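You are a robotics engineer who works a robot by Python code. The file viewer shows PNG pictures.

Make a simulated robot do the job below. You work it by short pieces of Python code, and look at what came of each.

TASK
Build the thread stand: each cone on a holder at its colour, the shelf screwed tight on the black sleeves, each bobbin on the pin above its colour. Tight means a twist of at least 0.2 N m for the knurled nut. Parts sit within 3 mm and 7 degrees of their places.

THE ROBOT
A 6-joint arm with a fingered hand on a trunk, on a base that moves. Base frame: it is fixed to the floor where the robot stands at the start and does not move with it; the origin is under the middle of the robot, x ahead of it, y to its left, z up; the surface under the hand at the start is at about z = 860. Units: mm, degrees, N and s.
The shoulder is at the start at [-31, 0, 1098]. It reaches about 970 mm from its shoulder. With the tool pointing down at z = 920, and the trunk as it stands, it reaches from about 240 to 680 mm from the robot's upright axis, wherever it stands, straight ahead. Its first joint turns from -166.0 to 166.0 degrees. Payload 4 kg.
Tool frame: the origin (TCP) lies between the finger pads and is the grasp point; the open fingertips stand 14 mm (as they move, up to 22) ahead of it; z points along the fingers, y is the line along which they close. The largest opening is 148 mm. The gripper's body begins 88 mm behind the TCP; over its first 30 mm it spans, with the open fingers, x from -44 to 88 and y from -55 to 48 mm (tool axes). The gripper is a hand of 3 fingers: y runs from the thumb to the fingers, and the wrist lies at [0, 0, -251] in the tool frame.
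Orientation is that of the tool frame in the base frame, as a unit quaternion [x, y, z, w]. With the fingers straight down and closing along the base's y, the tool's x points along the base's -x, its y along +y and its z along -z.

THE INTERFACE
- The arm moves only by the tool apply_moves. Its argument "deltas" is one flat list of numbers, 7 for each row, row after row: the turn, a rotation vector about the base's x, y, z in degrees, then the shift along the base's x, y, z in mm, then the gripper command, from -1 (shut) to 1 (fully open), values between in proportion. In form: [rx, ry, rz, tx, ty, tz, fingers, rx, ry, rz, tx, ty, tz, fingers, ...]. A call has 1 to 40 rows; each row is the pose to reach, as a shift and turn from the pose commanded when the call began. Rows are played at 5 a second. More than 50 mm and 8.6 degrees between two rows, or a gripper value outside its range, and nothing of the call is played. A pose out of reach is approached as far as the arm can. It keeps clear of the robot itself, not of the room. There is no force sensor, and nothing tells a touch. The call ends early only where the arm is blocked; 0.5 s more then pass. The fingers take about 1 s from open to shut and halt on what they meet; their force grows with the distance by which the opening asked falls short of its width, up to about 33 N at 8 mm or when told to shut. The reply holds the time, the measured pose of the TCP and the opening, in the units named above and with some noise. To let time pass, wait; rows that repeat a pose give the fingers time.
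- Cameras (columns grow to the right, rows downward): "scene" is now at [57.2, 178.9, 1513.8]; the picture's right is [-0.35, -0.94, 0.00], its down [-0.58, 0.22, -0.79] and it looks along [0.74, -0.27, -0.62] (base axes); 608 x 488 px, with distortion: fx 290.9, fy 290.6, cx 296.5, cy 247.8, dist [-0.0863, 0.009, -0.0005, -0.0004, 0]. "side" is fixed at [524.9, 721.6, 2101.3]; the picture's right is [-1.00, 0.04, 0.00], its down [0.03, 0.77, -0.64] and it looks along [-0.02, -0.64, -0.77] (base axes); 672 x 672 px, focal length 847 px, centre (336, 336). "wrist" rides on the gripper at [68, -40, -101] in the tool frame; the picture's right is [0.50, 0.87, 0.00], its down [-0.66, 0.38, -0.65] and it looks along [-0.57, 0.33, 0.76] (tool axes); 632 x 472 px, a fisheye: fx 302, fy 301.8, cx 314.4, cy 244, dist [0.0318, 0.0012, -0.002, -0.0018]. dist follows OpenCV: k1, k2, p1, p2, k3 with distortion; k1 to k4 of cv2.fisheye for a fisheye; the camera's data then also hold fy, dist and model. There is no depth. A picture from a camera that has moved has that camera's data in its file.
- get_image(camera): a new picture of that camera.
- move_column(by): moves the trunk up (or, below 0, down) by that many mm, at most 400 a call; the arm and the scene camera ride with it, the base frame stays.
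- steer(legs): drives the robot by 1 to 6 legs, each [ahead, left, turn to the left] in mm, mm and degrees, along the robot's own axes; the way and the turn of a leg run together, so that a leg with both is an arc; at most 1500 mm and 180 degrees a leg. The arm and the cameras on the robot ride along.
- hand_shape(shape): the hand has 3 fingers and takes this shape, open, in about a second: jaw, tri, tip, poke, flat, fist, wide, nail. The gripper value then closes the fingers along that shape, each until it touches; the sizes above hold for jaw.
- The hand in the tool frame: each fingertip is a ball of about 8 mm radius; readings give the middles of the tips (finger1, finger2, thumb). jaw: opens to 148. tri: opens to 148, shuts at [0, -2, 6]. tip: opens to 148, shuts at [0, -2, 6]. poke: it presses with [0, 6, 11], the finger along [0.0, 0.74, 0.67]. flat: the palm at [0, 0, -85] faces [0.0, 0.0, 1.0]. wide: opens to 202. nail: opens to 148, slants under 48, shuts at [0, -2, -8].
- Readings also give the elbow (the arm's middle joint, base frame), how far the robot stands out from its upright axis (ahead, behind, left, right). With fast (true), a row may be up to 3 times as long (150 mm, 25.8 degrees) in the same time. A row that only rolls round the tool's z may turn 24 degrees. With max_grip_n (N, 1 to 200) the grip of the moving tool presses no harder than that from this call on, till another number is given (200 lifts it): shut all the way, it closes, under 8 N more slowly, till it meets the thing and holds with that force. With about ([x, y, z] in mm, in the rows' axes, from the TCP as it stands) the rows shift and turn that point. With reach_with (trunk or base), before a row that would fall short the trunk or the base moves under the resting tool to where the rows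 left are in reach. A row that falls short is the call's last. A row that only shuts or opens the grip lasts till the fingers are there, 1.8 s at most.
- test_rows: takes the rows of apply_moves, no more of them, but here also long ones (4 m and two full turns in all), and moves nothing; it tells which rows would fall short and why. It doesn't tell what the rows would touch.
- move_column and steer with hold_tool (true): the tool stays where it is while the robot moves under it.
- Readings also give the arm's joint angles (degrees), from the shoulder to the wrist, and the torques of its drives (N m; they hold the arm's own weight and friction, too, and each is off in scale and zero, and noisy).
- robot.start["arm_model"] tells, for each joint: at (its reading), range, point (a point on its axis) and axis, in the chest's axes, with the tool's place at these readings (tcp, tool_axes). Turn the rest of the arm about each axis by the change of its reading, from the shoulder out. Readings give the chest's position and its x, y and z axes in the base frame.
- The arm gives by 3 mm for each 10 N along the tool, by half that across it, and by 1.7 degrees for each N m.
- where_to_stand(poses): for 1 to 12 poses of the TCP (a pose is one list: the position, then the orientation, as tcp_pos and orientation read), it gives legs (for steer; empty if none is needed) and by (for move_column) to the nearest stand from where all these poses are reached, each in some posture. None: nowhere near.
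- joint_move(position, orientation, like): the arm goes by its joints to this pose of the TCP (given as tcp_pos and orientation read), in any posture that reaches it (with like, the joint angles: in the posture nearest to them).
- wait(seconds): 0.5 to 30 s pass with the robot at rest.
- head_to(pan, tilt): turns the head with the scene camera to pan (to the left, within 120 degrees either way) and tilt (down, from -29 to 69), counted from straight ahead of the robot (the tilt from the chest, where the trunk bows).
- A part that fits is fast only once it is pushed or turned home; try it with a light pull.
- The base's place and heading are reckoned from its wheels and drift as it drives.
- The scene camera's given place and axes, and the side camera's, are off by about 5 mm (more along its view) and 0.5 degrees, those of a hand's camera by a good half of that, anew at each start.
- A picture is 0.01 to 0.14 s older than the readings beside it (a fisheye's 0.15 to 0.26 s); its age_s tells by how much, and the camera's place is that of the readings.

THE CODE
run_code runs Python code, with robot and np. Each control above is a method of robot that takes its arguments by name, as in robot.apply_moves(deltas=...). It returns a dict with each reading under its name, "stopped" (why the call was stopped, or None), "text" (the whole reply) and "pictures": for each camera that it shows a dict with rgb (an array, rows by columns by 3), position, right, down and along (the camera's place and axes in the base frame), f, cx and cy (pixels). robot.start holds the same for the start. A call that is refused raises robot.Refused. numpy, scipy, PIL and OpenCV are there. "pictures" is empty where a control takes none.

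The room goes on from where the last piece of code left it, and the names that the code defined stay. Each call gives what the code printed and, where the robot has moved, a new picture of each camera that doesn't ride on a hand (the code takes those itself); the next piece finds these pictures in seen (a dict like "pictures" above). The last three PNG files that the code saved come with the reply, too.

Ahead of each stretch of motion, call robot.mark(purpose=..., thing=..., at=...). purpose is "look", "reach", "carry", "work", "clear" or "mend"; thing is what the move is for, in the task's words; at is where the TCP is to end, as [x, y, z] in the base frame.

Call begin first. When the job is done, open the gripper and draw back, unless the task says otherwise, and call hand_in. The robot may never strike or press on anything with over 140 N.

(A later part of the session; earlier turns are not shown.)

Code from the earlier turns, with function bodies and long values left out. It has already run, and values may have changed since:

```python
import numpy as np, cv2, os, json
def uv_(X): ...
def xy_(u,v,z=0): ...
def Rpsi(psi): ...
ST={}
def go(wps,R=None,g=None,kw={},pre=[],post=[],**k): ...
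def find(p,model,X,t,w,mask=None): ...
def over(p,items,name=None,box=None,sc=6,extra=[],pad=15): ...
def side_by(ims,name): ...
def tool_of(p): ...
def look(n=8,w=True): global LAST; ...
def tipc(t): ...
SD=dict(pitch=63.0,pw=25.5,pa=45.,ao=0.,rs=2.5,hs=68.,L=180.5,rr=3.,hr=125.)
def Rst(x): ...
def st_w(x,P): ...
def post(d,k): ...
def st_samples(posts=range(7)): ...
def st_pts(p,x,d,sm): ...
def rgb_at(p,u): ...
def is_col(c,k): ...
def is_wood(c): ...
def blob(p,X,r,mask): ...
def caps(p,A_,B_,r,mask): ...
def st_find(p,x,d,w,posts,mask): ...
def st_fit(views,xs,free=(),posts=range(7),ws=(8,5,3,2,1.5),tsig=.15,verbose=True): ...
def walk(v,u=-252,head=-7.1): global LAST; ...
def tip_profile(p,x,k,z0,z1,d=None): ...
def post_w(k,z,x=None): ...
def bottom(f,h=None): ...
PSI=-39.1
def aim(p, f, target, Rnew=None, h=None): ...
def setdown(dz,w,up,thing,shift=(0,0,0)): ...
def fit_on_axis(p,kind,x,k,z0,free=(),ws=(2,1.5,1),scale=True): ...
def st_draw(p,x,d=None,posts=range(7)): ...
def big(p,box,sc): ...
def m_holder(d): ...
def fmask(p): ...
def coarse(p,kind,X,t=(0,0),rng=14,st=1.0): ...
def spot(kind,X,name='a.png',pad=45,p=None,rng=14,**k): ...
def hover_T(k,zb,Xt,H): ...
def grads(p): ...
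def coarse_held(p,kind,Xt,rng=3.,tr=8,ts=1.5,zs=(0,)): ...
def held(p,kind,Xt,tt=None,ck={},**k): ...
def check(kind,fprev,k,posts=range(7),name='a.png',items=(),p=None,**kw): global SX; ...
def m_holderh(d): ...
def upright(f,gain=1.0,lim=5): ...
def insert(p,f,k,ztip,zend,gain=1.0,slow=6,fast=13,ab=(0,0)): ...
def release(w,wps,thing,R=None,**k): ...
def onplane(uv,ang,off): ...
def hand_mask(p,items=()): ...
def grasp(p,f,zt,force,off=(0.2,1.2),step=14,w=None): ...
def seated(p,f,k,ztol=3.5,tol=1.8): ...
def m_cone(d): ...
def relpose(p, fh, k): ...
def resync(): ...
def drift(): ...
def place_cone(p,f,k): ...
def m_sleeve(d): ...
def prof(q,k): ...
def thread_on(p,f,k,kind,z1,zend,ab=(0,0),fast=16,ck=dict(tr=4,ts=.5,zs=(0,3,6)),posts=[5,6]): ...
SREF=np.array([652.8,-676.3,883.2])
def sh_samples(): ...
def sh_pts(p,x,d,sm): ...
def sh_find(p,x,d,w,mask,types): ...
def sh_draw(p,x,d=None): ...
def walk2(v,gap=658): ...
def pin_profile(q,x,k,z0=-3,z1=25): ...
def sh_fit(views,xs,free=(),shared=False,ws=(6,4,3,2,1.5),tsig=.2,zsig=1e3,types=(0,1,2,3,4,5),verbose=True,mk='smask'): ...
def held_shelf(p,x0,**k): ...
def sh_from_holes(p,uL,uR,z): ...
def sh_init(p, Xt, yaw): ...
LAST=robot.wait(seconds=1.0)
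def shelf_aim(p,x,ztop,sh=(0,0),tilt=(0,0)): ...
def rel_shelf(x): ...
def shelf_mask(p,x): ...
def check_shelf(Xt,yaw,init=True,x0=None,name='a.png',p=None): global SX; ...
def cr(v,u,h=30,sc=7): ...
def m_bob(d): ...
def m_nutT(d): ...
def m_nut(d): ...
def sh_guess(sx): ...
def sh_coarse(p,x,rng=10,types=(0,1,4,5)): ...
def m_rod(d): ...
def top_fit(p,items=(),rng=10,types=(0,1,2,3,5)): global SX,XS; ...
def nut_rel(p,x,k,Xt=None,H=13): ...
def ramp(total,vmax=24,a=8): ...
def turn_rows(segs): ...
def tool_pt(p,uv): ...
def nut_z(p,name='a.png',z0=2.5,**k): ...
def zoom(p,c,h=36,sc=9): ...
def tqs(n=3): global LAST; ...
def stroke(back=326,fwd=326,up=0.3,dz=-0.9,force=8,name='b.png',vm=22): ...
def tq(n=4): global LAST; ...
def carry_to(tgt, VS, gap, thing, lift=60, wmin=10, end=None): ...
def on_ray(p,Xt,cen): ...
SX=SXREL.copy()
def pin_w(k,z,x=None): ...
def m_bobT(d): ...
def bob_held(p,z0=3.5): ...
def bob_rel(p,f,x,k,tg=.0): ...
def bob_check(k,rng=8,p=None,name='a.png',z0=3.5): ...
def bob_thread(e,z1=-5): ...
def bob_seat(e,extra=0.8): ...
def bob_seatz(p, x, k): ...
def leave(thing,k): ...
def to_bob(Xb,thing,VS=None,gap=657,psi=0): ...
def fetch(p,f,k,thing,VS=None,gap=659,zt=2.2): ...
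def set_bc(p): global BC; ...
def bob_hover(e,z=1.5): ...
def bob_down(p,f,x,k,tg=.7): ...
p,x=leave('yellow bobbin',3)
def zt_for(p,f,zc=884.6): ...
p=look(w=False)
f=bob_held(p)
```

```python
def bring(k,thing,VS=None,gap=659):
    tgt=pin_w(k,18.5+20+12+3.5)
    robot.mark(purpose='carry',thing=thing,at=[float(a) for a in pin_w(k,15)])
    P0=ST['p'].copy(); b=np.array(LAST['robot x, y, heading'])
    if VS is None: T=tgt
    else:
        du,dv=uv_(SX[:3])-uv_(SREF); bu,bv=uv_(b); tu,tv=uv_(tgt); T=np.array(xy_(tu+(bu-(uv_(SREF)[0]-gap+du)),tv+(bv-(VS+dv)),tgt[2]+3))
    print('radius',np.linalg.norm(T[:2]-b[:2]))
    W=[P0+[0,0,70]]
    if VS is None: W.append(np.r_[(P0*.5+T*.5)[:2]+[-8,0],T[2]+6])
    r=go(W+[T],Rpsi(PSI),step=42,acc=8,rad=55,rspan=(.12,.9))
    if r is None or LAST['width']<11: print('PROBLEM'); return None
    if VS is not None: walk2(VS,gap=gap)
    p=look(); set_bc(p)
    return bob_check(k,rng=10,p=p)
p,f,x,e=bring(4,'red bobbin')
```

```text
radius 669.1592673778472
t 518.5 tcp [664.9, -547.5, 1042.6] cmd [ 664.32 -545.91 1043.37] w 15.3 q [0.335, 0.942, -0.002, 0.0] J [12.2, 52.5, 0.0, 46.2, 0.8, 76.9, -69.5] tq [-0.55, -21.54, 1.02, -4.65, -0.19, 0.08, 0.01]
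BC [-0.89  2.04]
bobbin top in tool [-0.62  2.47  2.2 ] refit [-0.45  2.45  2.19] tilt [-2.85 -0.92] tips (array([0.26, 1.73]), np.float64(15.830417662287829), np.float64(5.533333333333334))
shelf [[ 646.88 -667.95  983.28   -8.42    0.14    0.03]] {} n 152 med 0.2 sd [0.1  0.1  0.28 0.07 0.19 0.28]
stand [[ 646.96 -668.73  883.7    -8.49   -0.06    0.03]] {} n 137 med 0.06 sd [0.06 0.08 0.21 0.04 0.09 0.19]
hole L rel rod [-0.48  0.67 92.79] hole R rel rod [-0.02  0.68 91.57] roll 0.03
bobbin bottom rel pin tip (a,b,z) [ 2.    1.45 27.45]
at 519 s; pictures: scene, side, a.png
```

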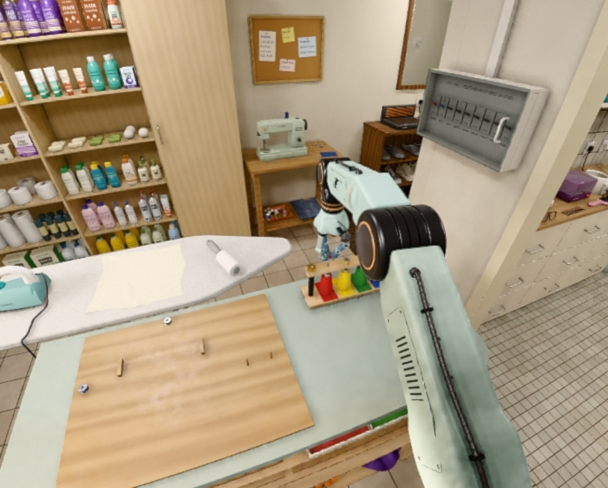

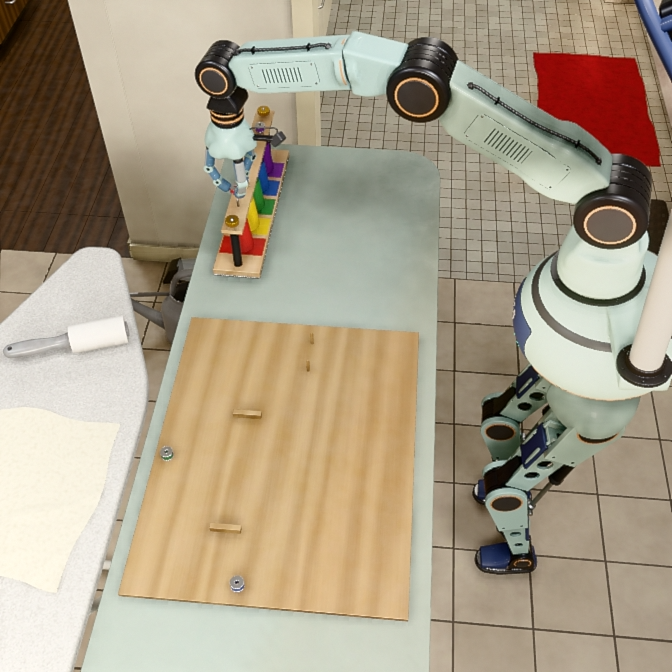

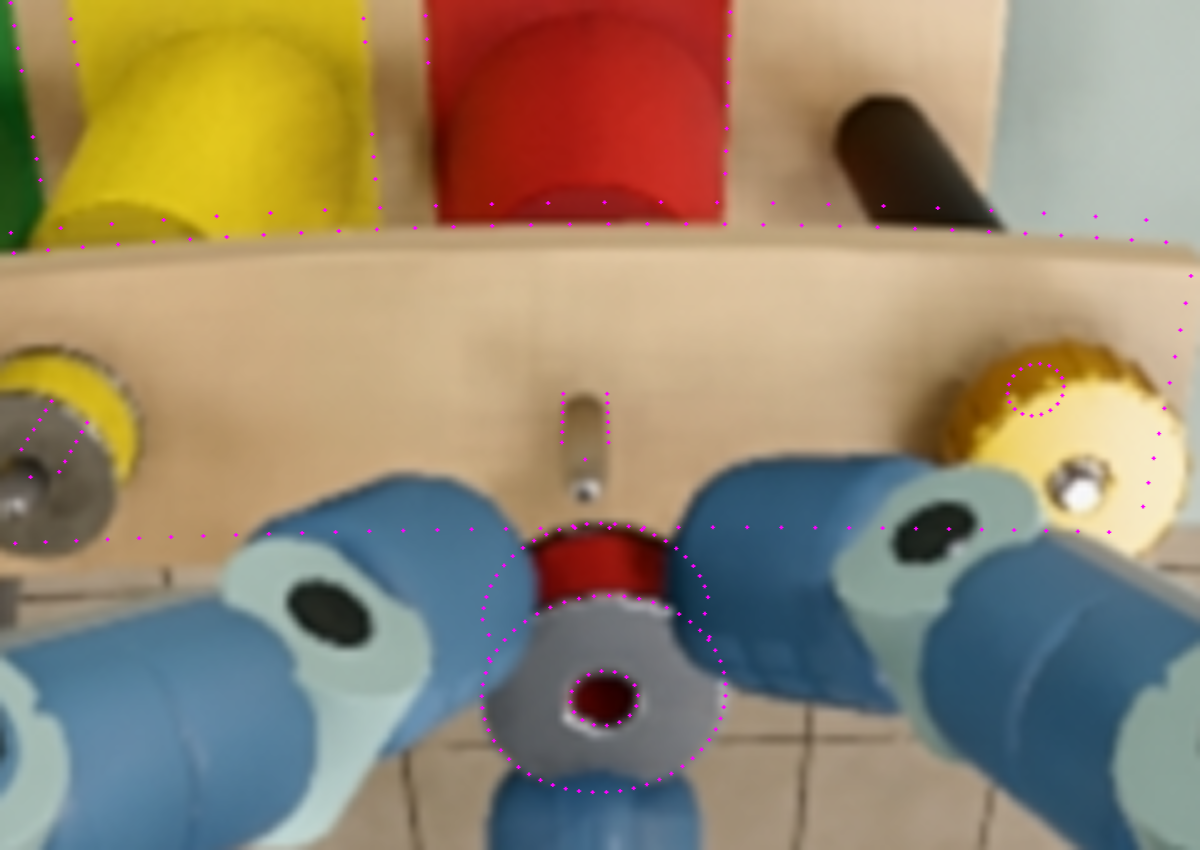

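```python
def top_fit(p,items=(),rng=10,types=(0,1,2,3,5)):
    global SX,XS
    hm=hand_mask(p,items); s0=SX.copy()
    for ws in ([(12,8,5,3),(4,3,2,1.5)] if rng>3 else [(5,3,2,1.5)]):
        p['smask']=hm|shelf_mask(p,sh_guess(s0)); X,d,F=st_fit([p],[s0],posts=[],tsig=.2,ws=ws,verbose=ws[-1]<2); s0=X[0].copy()
    SX=s0; Fs=F
    p['smask']=hm; X,d,F=sh_fit([p],[sh_guess(SX)],tsig=.3,zsig=.5,ws=(2,1.5,1.5),types=types); x=X[0].copy(); XS=x; rel_shelf(x)
    return x,np.r_[sh_draw(p,x),st_pts(p,SX,SD,Fs[0][0])[0]]
p,f,x,e=bob_check(4,rng=10,p=p); e=bob_rel(p,f,x,4,.7)
```

```text
bobbin top in tool [-0.62  2.47  2.2 ] refit [-0.45  2.45  2.19] tilt [-2.85 -0.92] tips (array([0.26, 1.73]), np.float64(15.830417662287829), np.float64(5.533333333333334))
stand [[ 646.96 -668.73  883.7    -8.49   -0.06    0.03]] {} n 138 med 0.07 sd [0.06 0.07 0.21 0.04 0.09 0.19]
shelf [[ 646.93 -668.13  990.91   -8.44   -0.04    0.44]] {} n 221 med 0.16 sd [0.05 0.05 0.13 0.03 0.07 0.19]
hole L rel rod [-0.39  0.46 99.69] hole R rel rod [-0.06  0.46 99.92] roll 0.41
bobbin bottom rel pin tip (a,b,z) [ 1.76  1.55 20.32]
bobbin bottom rel pin tip (a,b,z) [ 1.95  1.16 20.33]
at 519 s; pictures: a.png
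```

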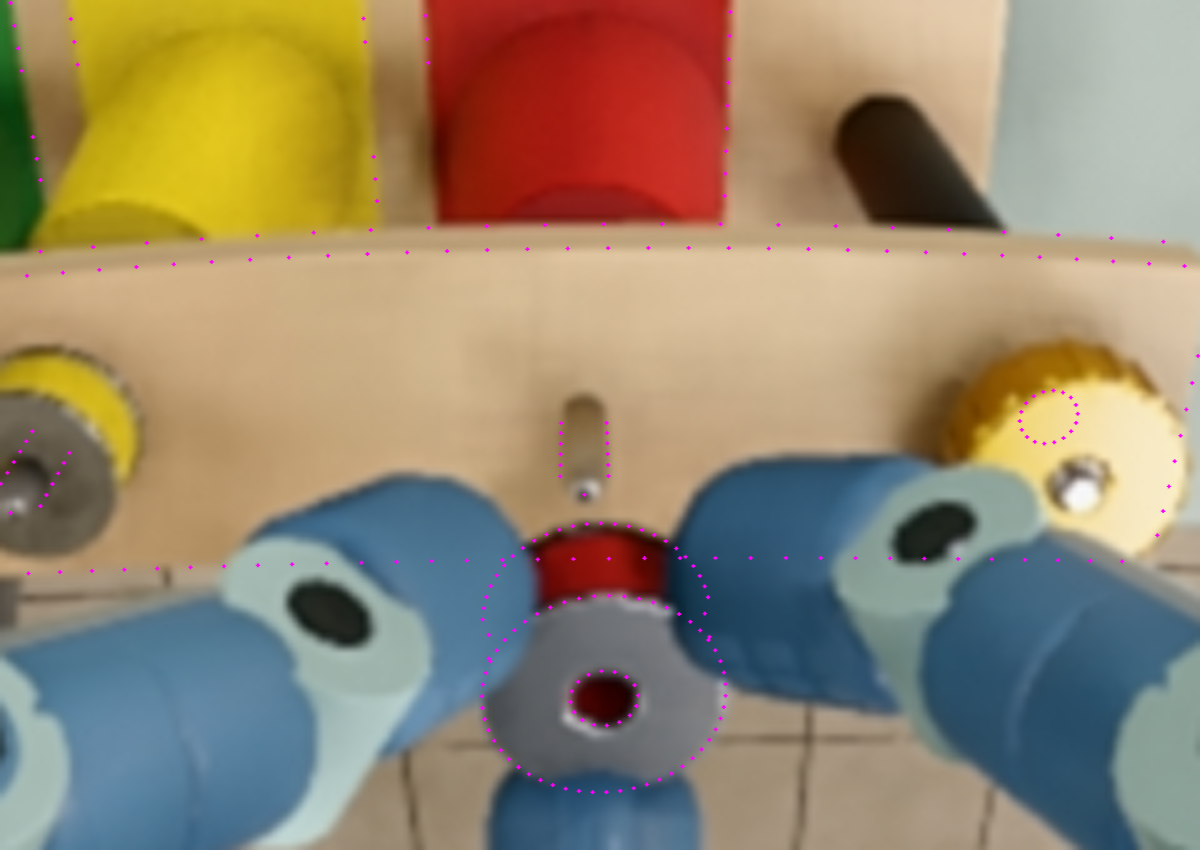

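```python
def put(p,f,x,k):
    e=bob_rel(p,f,x,k,.7); r=bob_hover(e)
    p,f,x,e=bob_check(k,rng=2,name='b.png')
    if np.linalg.norm(e[:2])>2.2 or not -1<e[2]<4: print('PROBLEM'); return False,(p,f,x,e)
    return bob_down(p,f,x,k)
ok,(p,f,x,e)=put(p,f,x,4); print(ok,LAST['joint torques'])
```

```text
bobbin bottom rel pin tip (a,b,z) [ 1.95  1.16 20.33]
t 520.2 tcp [661.3, -548.7, 1023.1] cmd [ 662.2  -546.79 1024.54] w 15.5 q [0.335, 0.942, -0.002, 0.0] J [12.3, 52.9, 0.0, 48.6, 0.8, 74.0, -69.7] tq [-0.06, -21.18, 0.72, -4.66, -0.09, 0.07, 0.0]
bobbin top in tool [-0.68  2.37  2.18] refit [-0.45  2.25  2.17] tilt [-2.85 -1.58] tips (array([0.26, 1.73]), np.float64(15.830417662287829), np.float64(5.533333333333334))
stand [[ 646.5  -668.96  882.99   -8.49   -0.02    0.03]] {} n 141 med 0.07 sd [0.05 0.07 0.18 0.03 0.09 0.19]
shelf [[ 646.34 -668.33  990.36   -8.45   -0.07    0.39]] {} n 179 med 0.17 sd [0.06 0.1  0.13 0.04 0.07 0.19]
hole L rel rod [-0.47  0.55 99.62] hole R rel rod [ -0.21   0.55 100.3 ] roll 0.35
bobbin bottom rel pin tip (a,b,z) [ 0.19 -0.57  1.85]
bobbin bottom rel pin tip (a,b,z) [ 0.48 -0.95  1.86]
t 521.9 tcp [660.2, -547.1, 1017.5] cmd [ 661.9  -545.88 1017.18] w 15.6 q [0.335, 0.942, -0.002, 0.0] J [12.2, 52.9, 0.0, 49.6, 0.8, 72.9, -69.5] tq [-0.97, -20.71, 0.9, -4.3, 0.07, 0.23, 0.04]
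load N 0.7
t 523.2 tcp [660.6, -547.9, 1002.9] cmd [ 661.9  -545.88 1003.28] w 16.1 q [0.335, 0.942, -0.002, 0.0] J [12.2, 53.5, 0.0, 50.7, 0.8, 71.2, -69.6] tq [-1.06, -20.99, 0.8, -4.03, -0.01, 0.38, 0.03]
load N 0.2
bobbin top in tool [-0.76  2.25  1.58] refit [-0.73  2.25  1.57] tilt [ 0.   -1.94] tips (array([-0.82,  1.45]), np.float64(15.584983354452847), np.float64(5.5))
stand [[ 646.5  -670.39  884.05   -8.47   -0.04    0.01]] {} n 141 med 0.09 sd [0.05 0.06 0.16 0.03 0.08 0.18]
shelf [[ 646.28 -669.72  991.3    -8.41   -0.05    0.25]] {} n 168 med 0.18 sd [0.06 0.13 0.12 0.04 0.07 0.16]
hole L rel rod [-0.57  0.56 99.72] hole R rel rod [-0.17  0.56 99.99] roll 0.23
bobbin bottom rel pin tip (a,b,z) [ -0.52   0.52 -18.63]
True [-0.92, -20.7, 0.87, -4.24, 0.05, 0.42, 0.01]
at 524 s; pictures: scene, side, b.png, a.png
```

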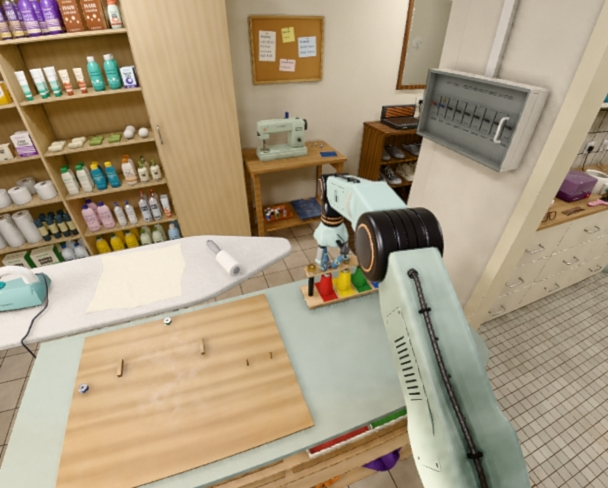

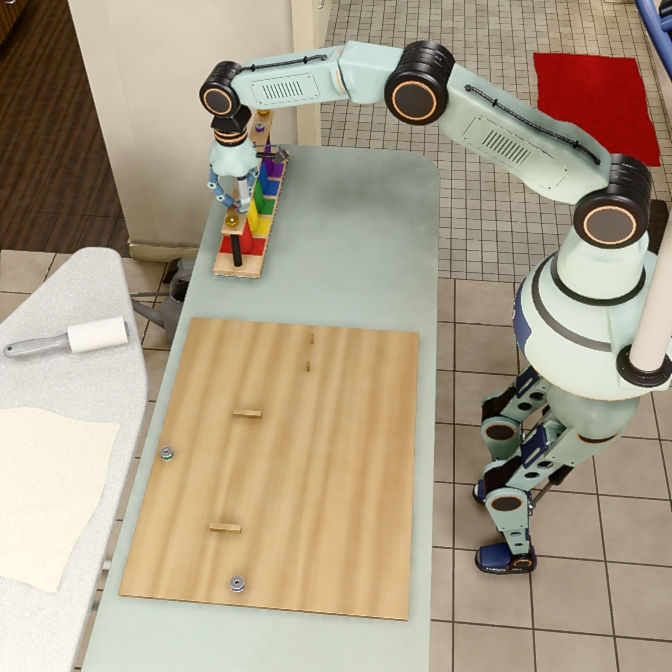

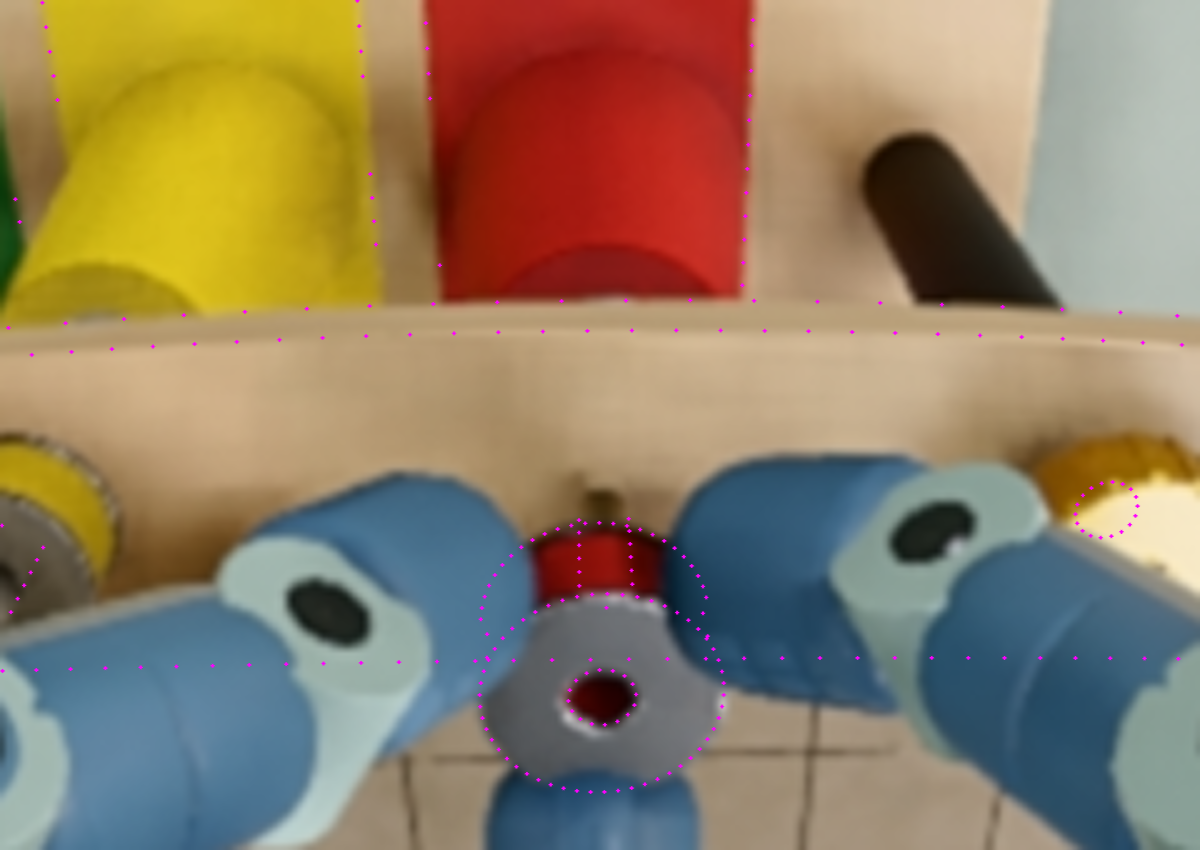

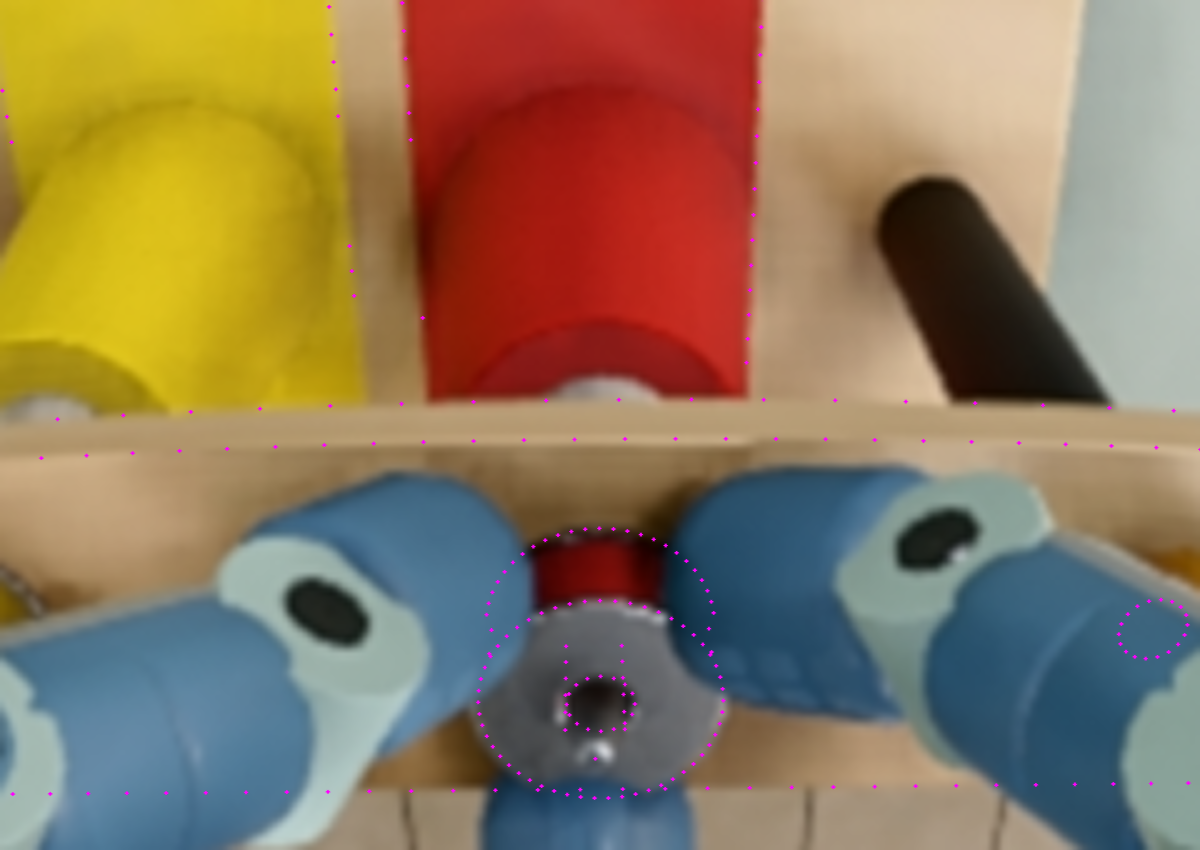

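```python
p,x=leave('red bobbin',4); PR1=p; SHREL=x.copy(); SXREL=SX.copy(); BC=np.array([0.1,0.7])
p,f=to_bob(np.r_[650,180,882.5],'blue bobbin',VS=-190,gap=656)
```

```text
t 525.8 tcp [660.4, -547.3, 1046.5] cmd [ 661.9  -545.88 1045.28] w 29.5 q [0.335, 0.942, -0.002, 0.0] J [12.2, 51.7, 0.0, 47.3, 0.8, 76.5, -69.5] tq [-0.32, -20.42, 0.99, -4.93, -0.09, 0.16, -0.01]
stand [[ 646.27 -668.96  882.62   -8.42   -0.01    0.  ]] {} n 143 med 0.07 sd [0.06 0.07 0.21 0.04 0.09 0.19]
shelf [[ 645.99 -668.29  990.     -8.36   -0.04    0.47]] {} n 219 med 0.17 sd [0.05 0.07 0.13 0.03 0.07 0.19]
hole L rel rod [-0.63  0.59 99.68] hole R rel rod [ -0.25   0.59 100.28] roll 0.46
bobbin 4 top rel pin base [ 0.01 -0.22 10.89] n 69
leg [-2.2, 183.2, -0.5] t 528.7 base [  49.1 -146.1   -6.7] [-260.69 -179.7 ] stopped None
tcp [680.2, -366.0, 1045.5] cmd [ 680.43 -360.88 1045.28]
radius 683.6826895570781
t 532.4 tcp [650.1, 180.8, 922.1] cmd [650. 180. 922.] w 34.3 q [0.335, 0.942, 0.0, 0.001] J [-35.1, 63.5, 0.0, 46.0, -3.0, 66.8, -21.4] tq [-2.35, -22.23, 0.98, -4.53, 0.0, 0.05, -0.03]
bob X [649.4  184.62 882.5 ] t [ 0. -0.] {} n 93 med 0.25 sd [0.04 0.04 0.01 0.   0.  ]
 rel tool [ -1.16   4.17 -39.09]
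at 533 s; pictures: scene, side, b.png, a.png
```

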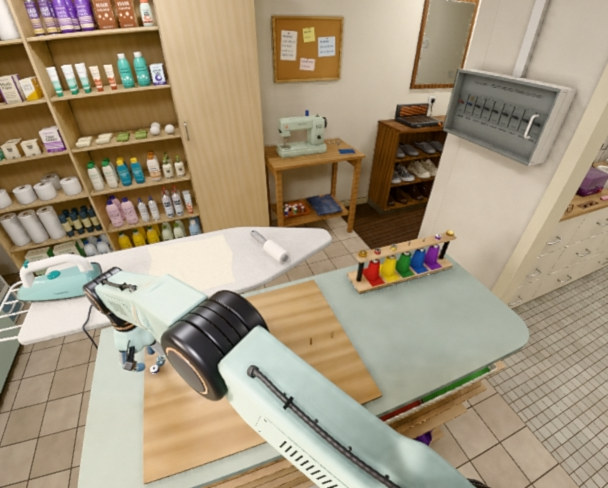

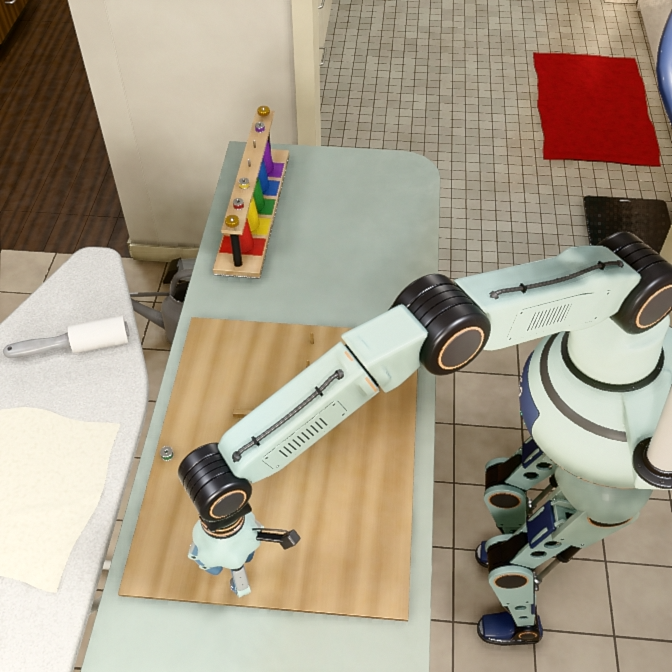

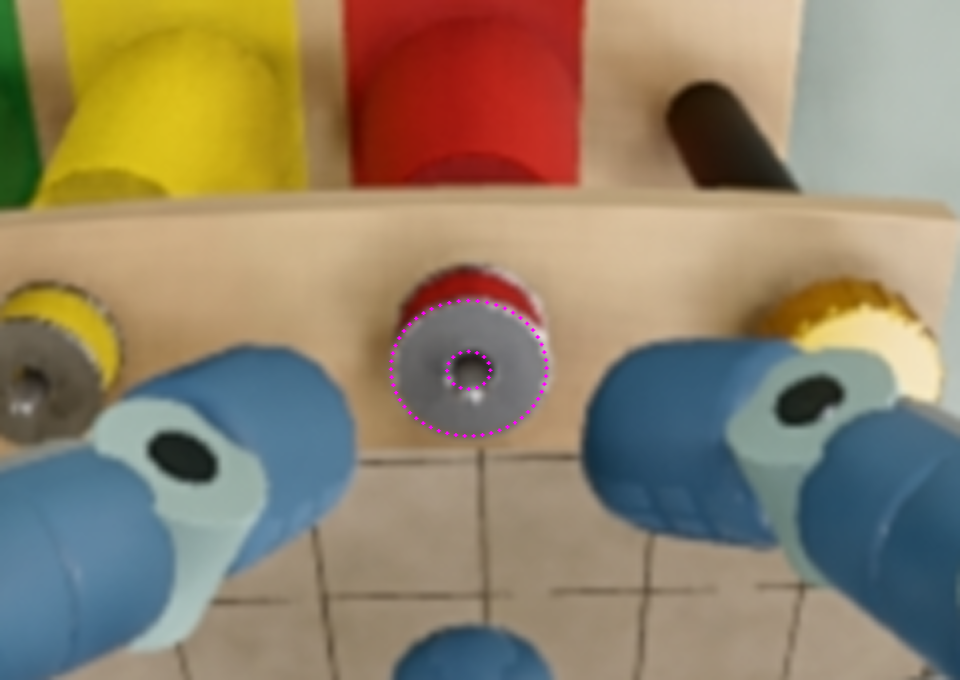

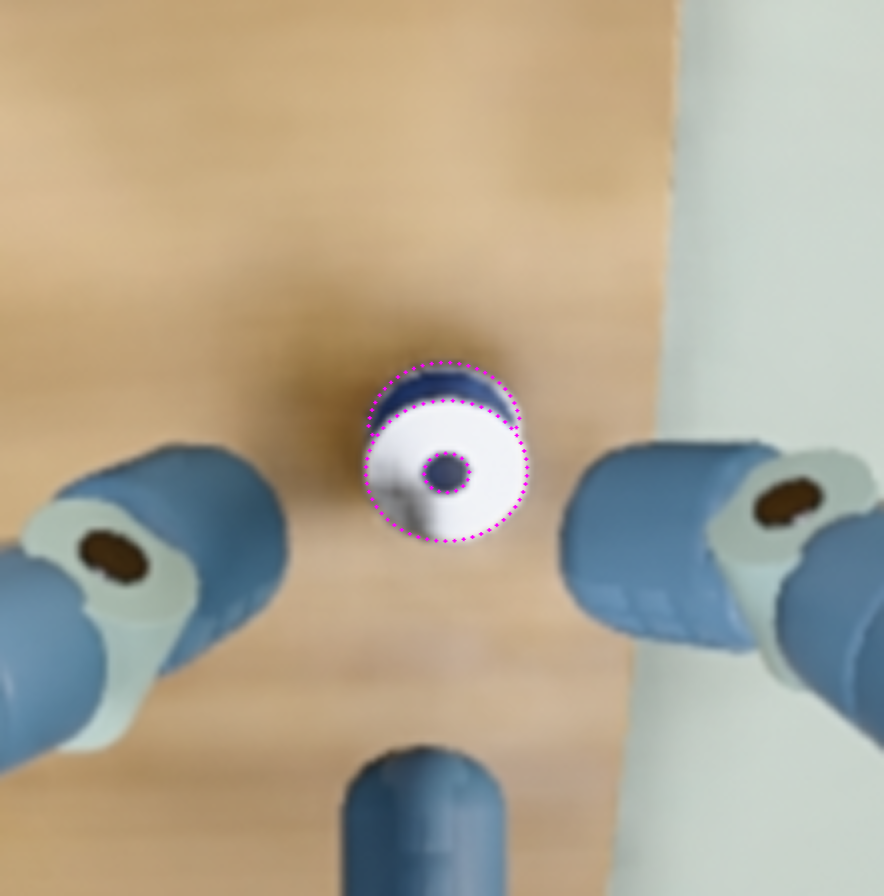

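```python
r=grasp(p,f,zt_for(p,f,884.9),8,off=BC,step=11)
if 14.5<tipc(r['fingertips'])[1]<18:
    p,f,x,e=bring(1,'blue bobbin',VS=-495,gap=659)
```

```text
t 535.9 tcp [648.5, 185.0, 885.7] cmd [648.47 183.56 884.9 ] w 17.9 q [0.334, 0.942, 0.001, 0.001] J [-35.3, 66.7, 0.0, 45.6, -3.1, 63.9, -21.1] tq [-2.51, -22.21, 1.1, -4.56, -0.05, 0.09, 0.01]
 tips [[16.2, 9.5, 5.1], [-12.8, 8.1, 6.3], [-0.9, -15.2, 4.8]] (array([2.08, 1.01]), np.float64(16.47979671244351), np.float64(5.3999999999999995))
radius 686.3332657626271
t 540.7 tcp [677.2, -422.6, 1047.2] cmd [ 677.02 -422.99 1047.01] w 17.7 q [0.334, 0.942, 0.001, 0.001] J [17.0, 57.0, 0.0, 36.7, 1.4, 81.8, -74.8] tq [-0.06, -21.83, 0.98, -4.78, -0.13, 0.05, 0.05]
leg [-2.9, -309.2, -0.4] t 544.1 base [  11.8 -461.2   -7.1] [-258.76 -496.99] stopped None
tcp [634.8, -738.1, 1046.6] cmd [ 637.67 -742.87 1047.01]
BC [0.75 1.83]
bobbin top in tool [0.84 1.98 2.92] refit [1.07 1.91 2.91] tilt [-1.16 -2.23] tips (array([1.11, 1.1 ]), np.float64(16.632123454695883), np.float64(5.533333333333334))
stand [[ 645.48 -669.92  883.06   -8.33   -0.07    0.  ]] {} n 153 med 0.1 sd [0.06 0.05 0.18 0.03 0.09 0.19]
shelf [[ 645.56 -669.22  990.65   -8.2     0.13    0.44]] {} n 242 med 0.2 sd [0.07 0.04 0.15 0.03 0.07 0.18]
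hole L rel rod [ -0.45   0.58 100.63] hole R rel rod [ 0.31  0.58 99.74] roll 0.47
bobbin bottom rel pin tip (a,b,z) [-0.96 -4.97 23.94]
at 545 s; pictures: scene, side, a.png
```

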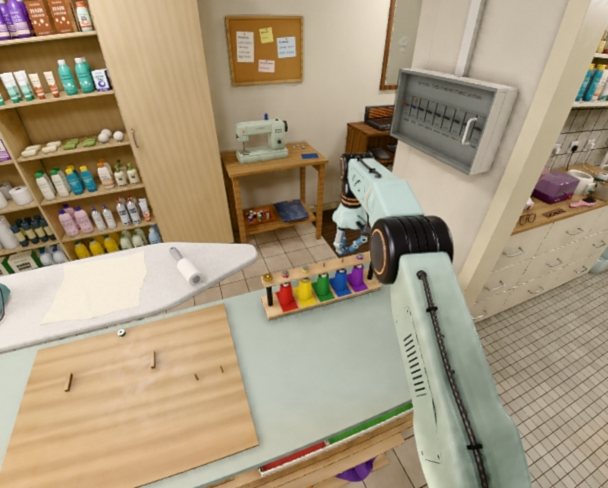

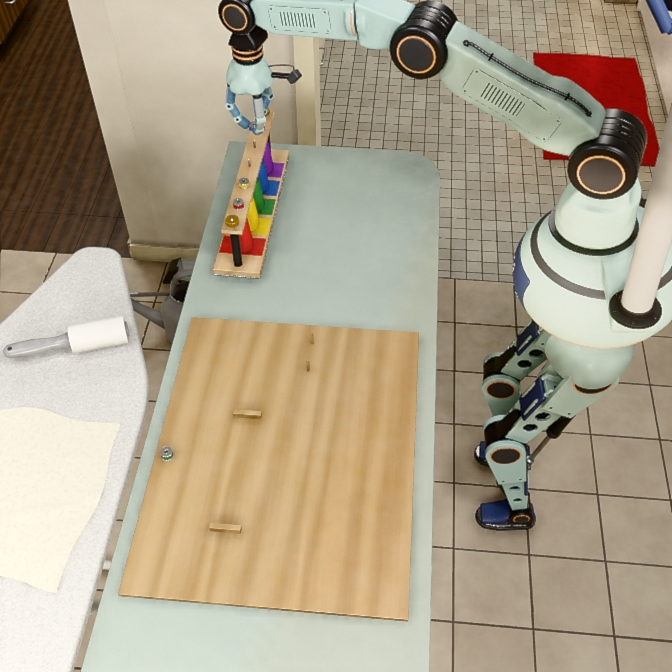

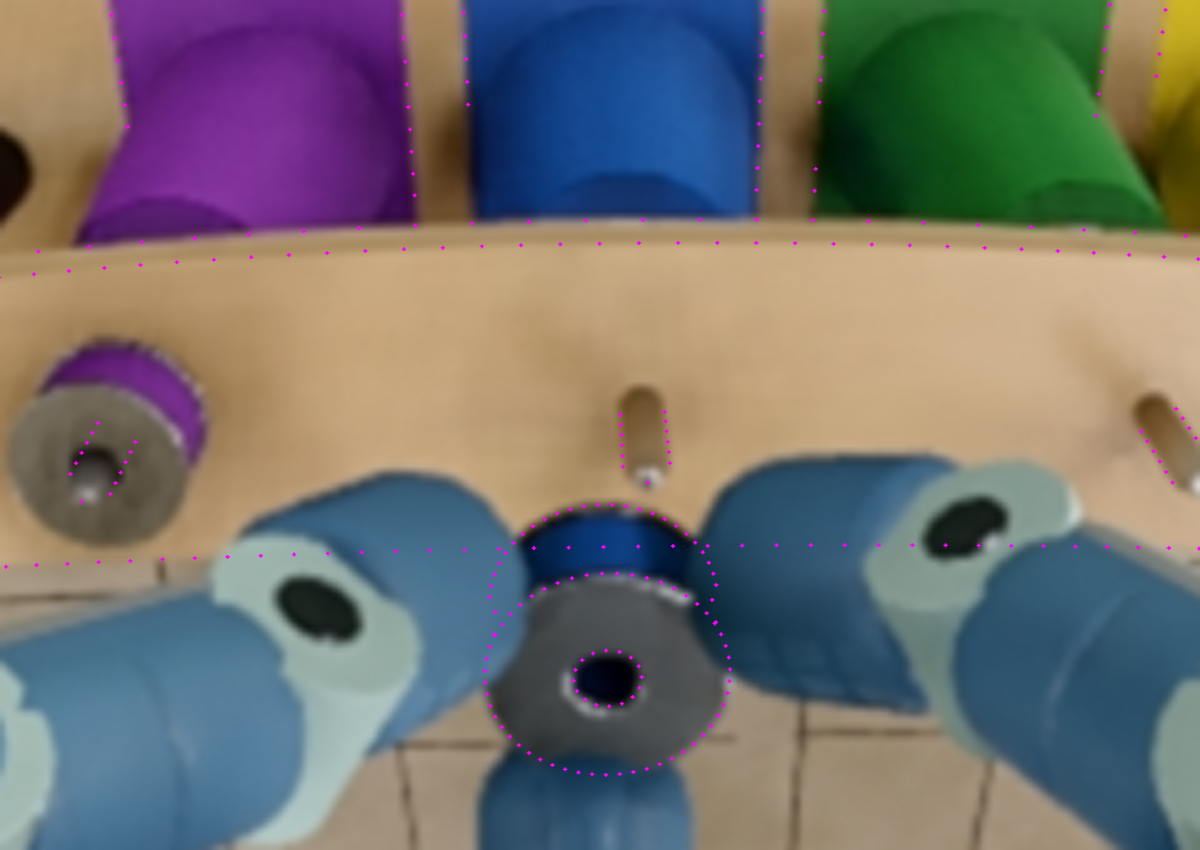

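```python
ok,(p,f,x,e)=put(p,f,x,1); print(ok,LAST['joint torques'])
```

```text
bobbin bottom rel pin tip (a,b,z) [-0.61 -5.09 23.95]
t 546.4 tcp [636.1, -733.6, 1024.7] cmd [ 636.14 -733.18 1024.15] w 17.3 q [0.337, 0.942, 0.001, 0.001] J [16.4, 57.3, 0.0, 39.8, 1.3, 78.3, -74.3] tq [0.16, -22.0, 0.9, -4.82, -0.1, 0.14, 0.03]
bobbin top in tool [0.85 1.99 3.13] refit [0.87 1.95 3.13] tilt [ 0.66 -1.24] tips (array([0.97, 0.22]), np.float64(15.743969974672495), np.float64(5.7))
stand [[ 648.51 -670.59  882.48   -8.26   -0.09   -0.  ]] {} n 153 med 0.12 sd [0.05 0.05 0.16 0.03 0.08 0.19]
shelf [[ 648.21 -669.87  989.91   -8.17    0.05    0.25]] {} n 202 med 0.18 sd [0.09 0.08 0.15 0.04 0.09 0.19]
hole L rel rod [ -0.69   0.52 100.36] hole R rel rod [-0.12  0.52 99.69] roll 0.27
bobbin bottom rel pin tip (a,b,z) [0.01 0.4  1.48]
bobbin bottom rel pin tip (a,b,z) [0.17 0.52 1.48]
t 548.1 tcp [635.7, -732.5, 1015.8] cmd [ 635.92 -733.62 1017.17] w 17.3 q [0.337, 0.942, 0.001, 0.001] J [16.4, 57.4, 0.0, 40.9, 1.3, 77.2, -74.3] tq [0.24, -21.93, 0.9, -4.24, -0.06, 0.2, 0.0]
load N -0.4
t 549.6 tcp [636.2, -733.2, 1004.2] cmd [ 635.92 -733.62 1003.27] w 17.7 q [0.337, 0.942, 0.001, 0.002] J [16.4, 57.8, 0.0, 42.3, 1.3, 75.4, -74.3] tq [-0.65, -21.08, 0.86, -4.03, 0.08, 0.51, 0.01]
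load N 0.9
bobbin top in tool [0.89 2.05 2.99] refit [0.54 1.98 2.99] tilt [-1.53 -1.2 ] tips (array([0.58, 0.6 ]), np.float64(16.106478706165436), np.float64(5.8))
stand [[ 646.28 -669.61  882.83   -8.38   -0.02    0.01]] {} n 159 med 0.13 sd [0.05 0.05 0.15 0.03 0.07 0.19]
shelf [[ 646.09 -668.84  990.23   -8.28    0.06    0.19]] {} n 185 med 0.21 sd [0.1  0.22 0.13 0.05 0.09 0.16]
hole L rel rod [ -0.63   0.7  100.16] hole R rel rod [-0.06  0.7  99.83] roll 0.19
bobbin bottom rel pin tip (a,b,z) [ -0.44   0.3  -18.92]
True [-0.22, -20.94, 0.94, -4.17, 0.03, 0.51, 0.0]
at 550 s; pictures: scene, side, b.png, a.png
```

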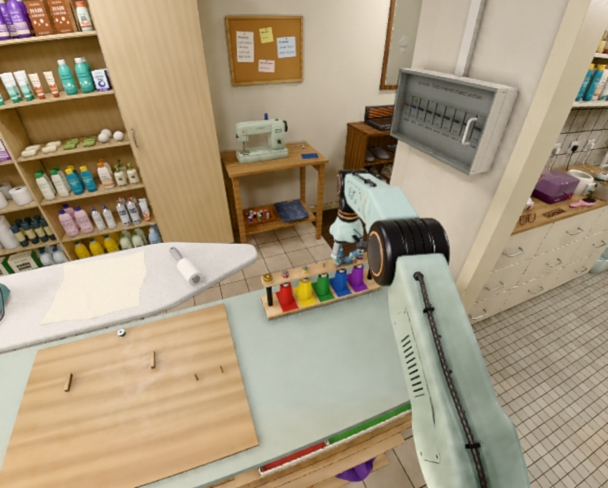

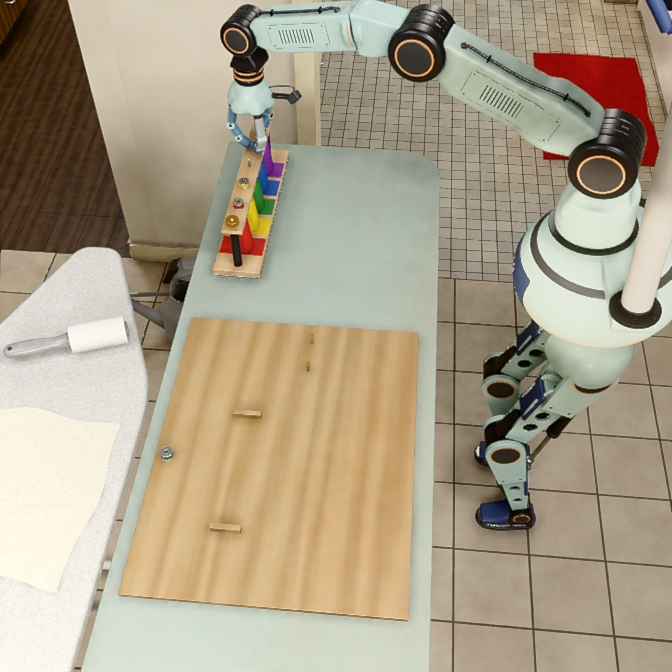

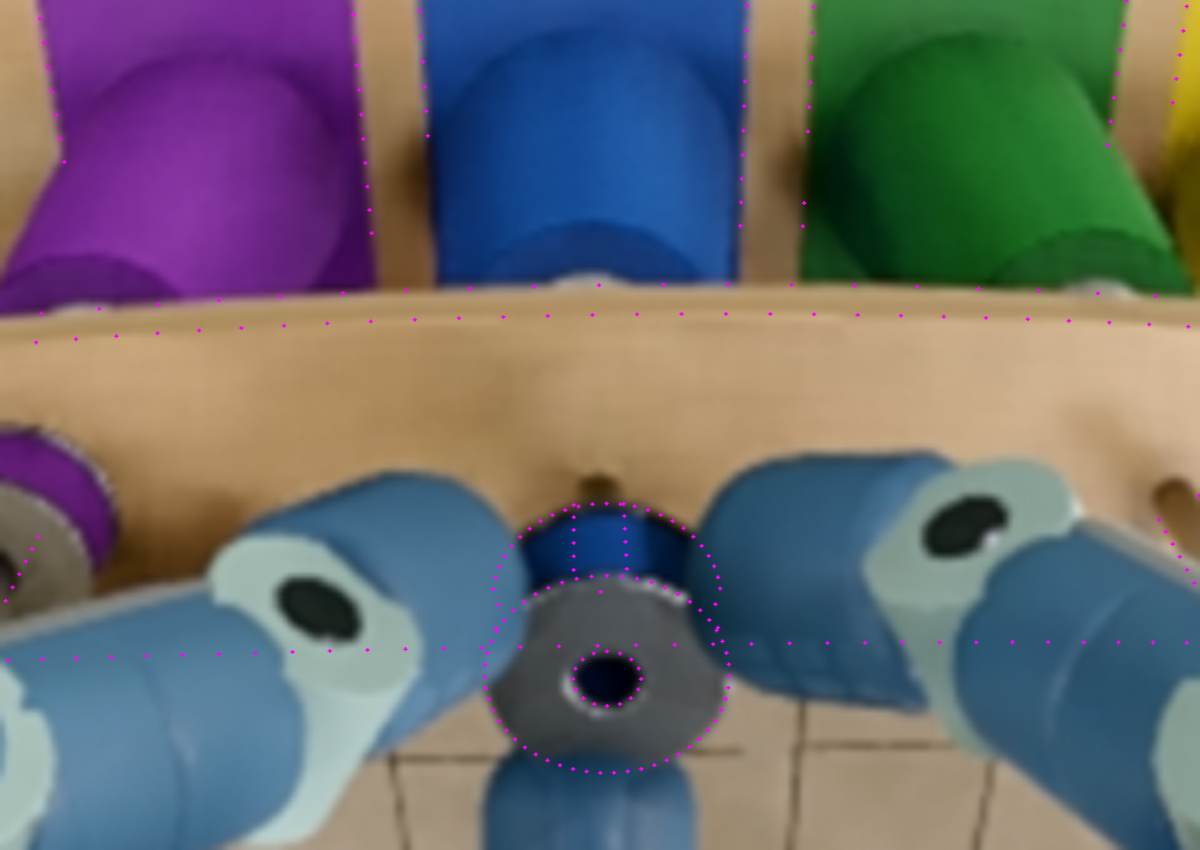

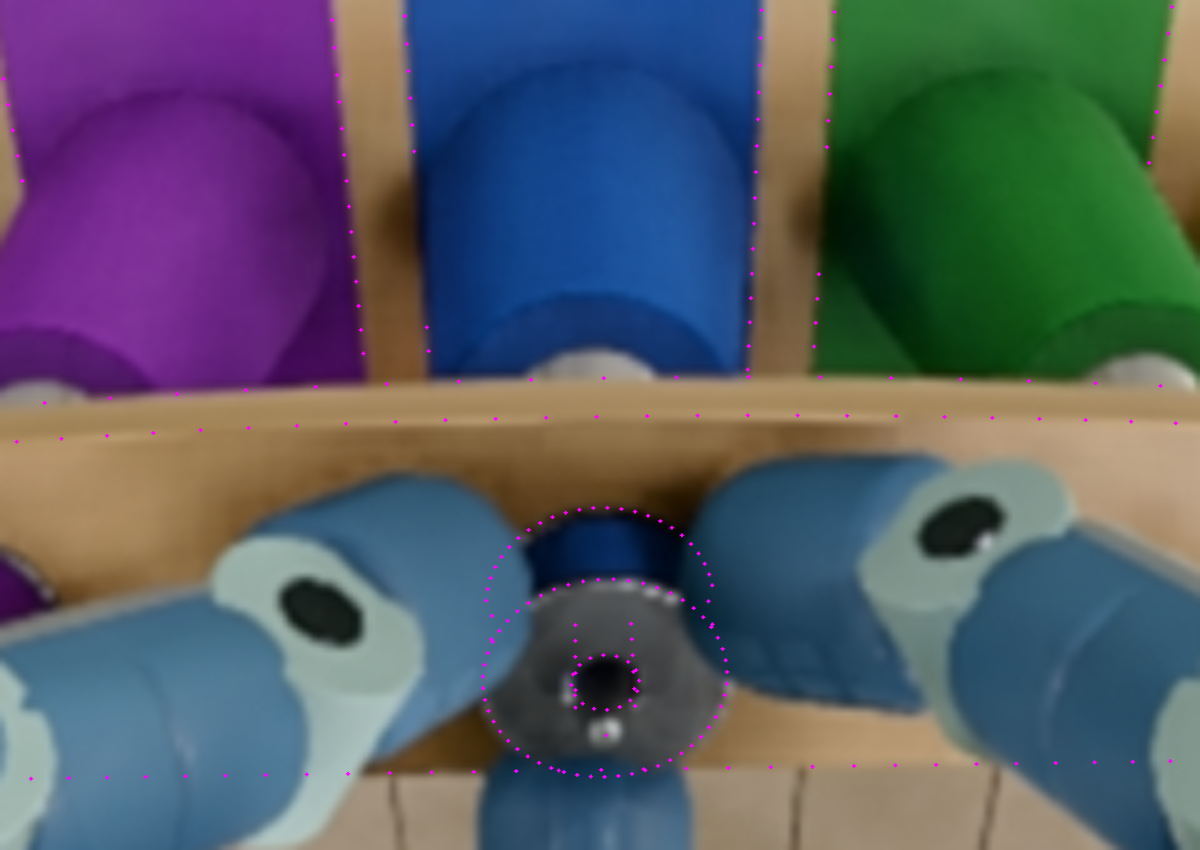

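```python
p,x=leave('blue bobbin',1); PBL1=p; SHREL=x.copy(); SXREL=SX.copy(); BC=np.array([0.1,0.7])
p,f=to_bob(np.r_[777,-53,882.5],'green bobbin',VS=-30,gap=655)
```

```text
t 552.2 tcp [636.8, -734.1, 1045.4] cmd [ 635.92 -733.62 1045.27] w 28.6 q [0.337, 0.942, 0.001, 0.002] J [16.4, 56.7, 0.0, 37.6, 1.3, 81.1, -74.3] tq [0.01, -20.96, 1.07, -4.86, -0.11, 0.17, 0.0]
stand [[ 646.48 -669.9   882.2    -8.4     0.03   -0.02]] {} n 152 med 0.13 sd [0.06 0.05 0.18 0.03 0.09 0.19]
shelf [[ 646.45 -669.14  989.72   -8.26    0.26    0.47]] {} n 240 med 0.19 sd [0.06 0.06 0.14 0.03 0.06 0.17]
hole L rel rod [ -0.59   0.82 100.62] hole R rel rod [ 0.24  0.83 99.61] roll 0.52
bobbin 1 top rel pin base [ 0.01 -0.34 10.7 ] n 69
leg [0.6, 472.9, 0.0] t 557.5 base [64.5 18.4 -7. ] [-265.74  -14.56] stopped None
tcp [696.2, -255.3, 1045.1] cmd [ 689.1  -252.63 1045.27]
radius 716.0685791179501
t 559.9 tcp [776.4, -51.7, 922.0] cmd [777. -53. 922.] w 32.4 q [0.337, 0.942, 0.0, 0.001] J [-1.4, 74.2, 0.0, 21.7, -0.2, 79.4, -56.3] tq [-0.9, -23.31, 0.93, -4.54, 0.0, 0.03, -0.04]
bob X [774.56 -50.14 882.5 ] t [ 0. -0.] {} n 90 med 0.19 sd [0.04 0.04 0.01 0.   0.  ]
 rel tool [ -1.29   3.33 -38.82]
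at 560 s; pictures: scene, side, b.png, a.png
```

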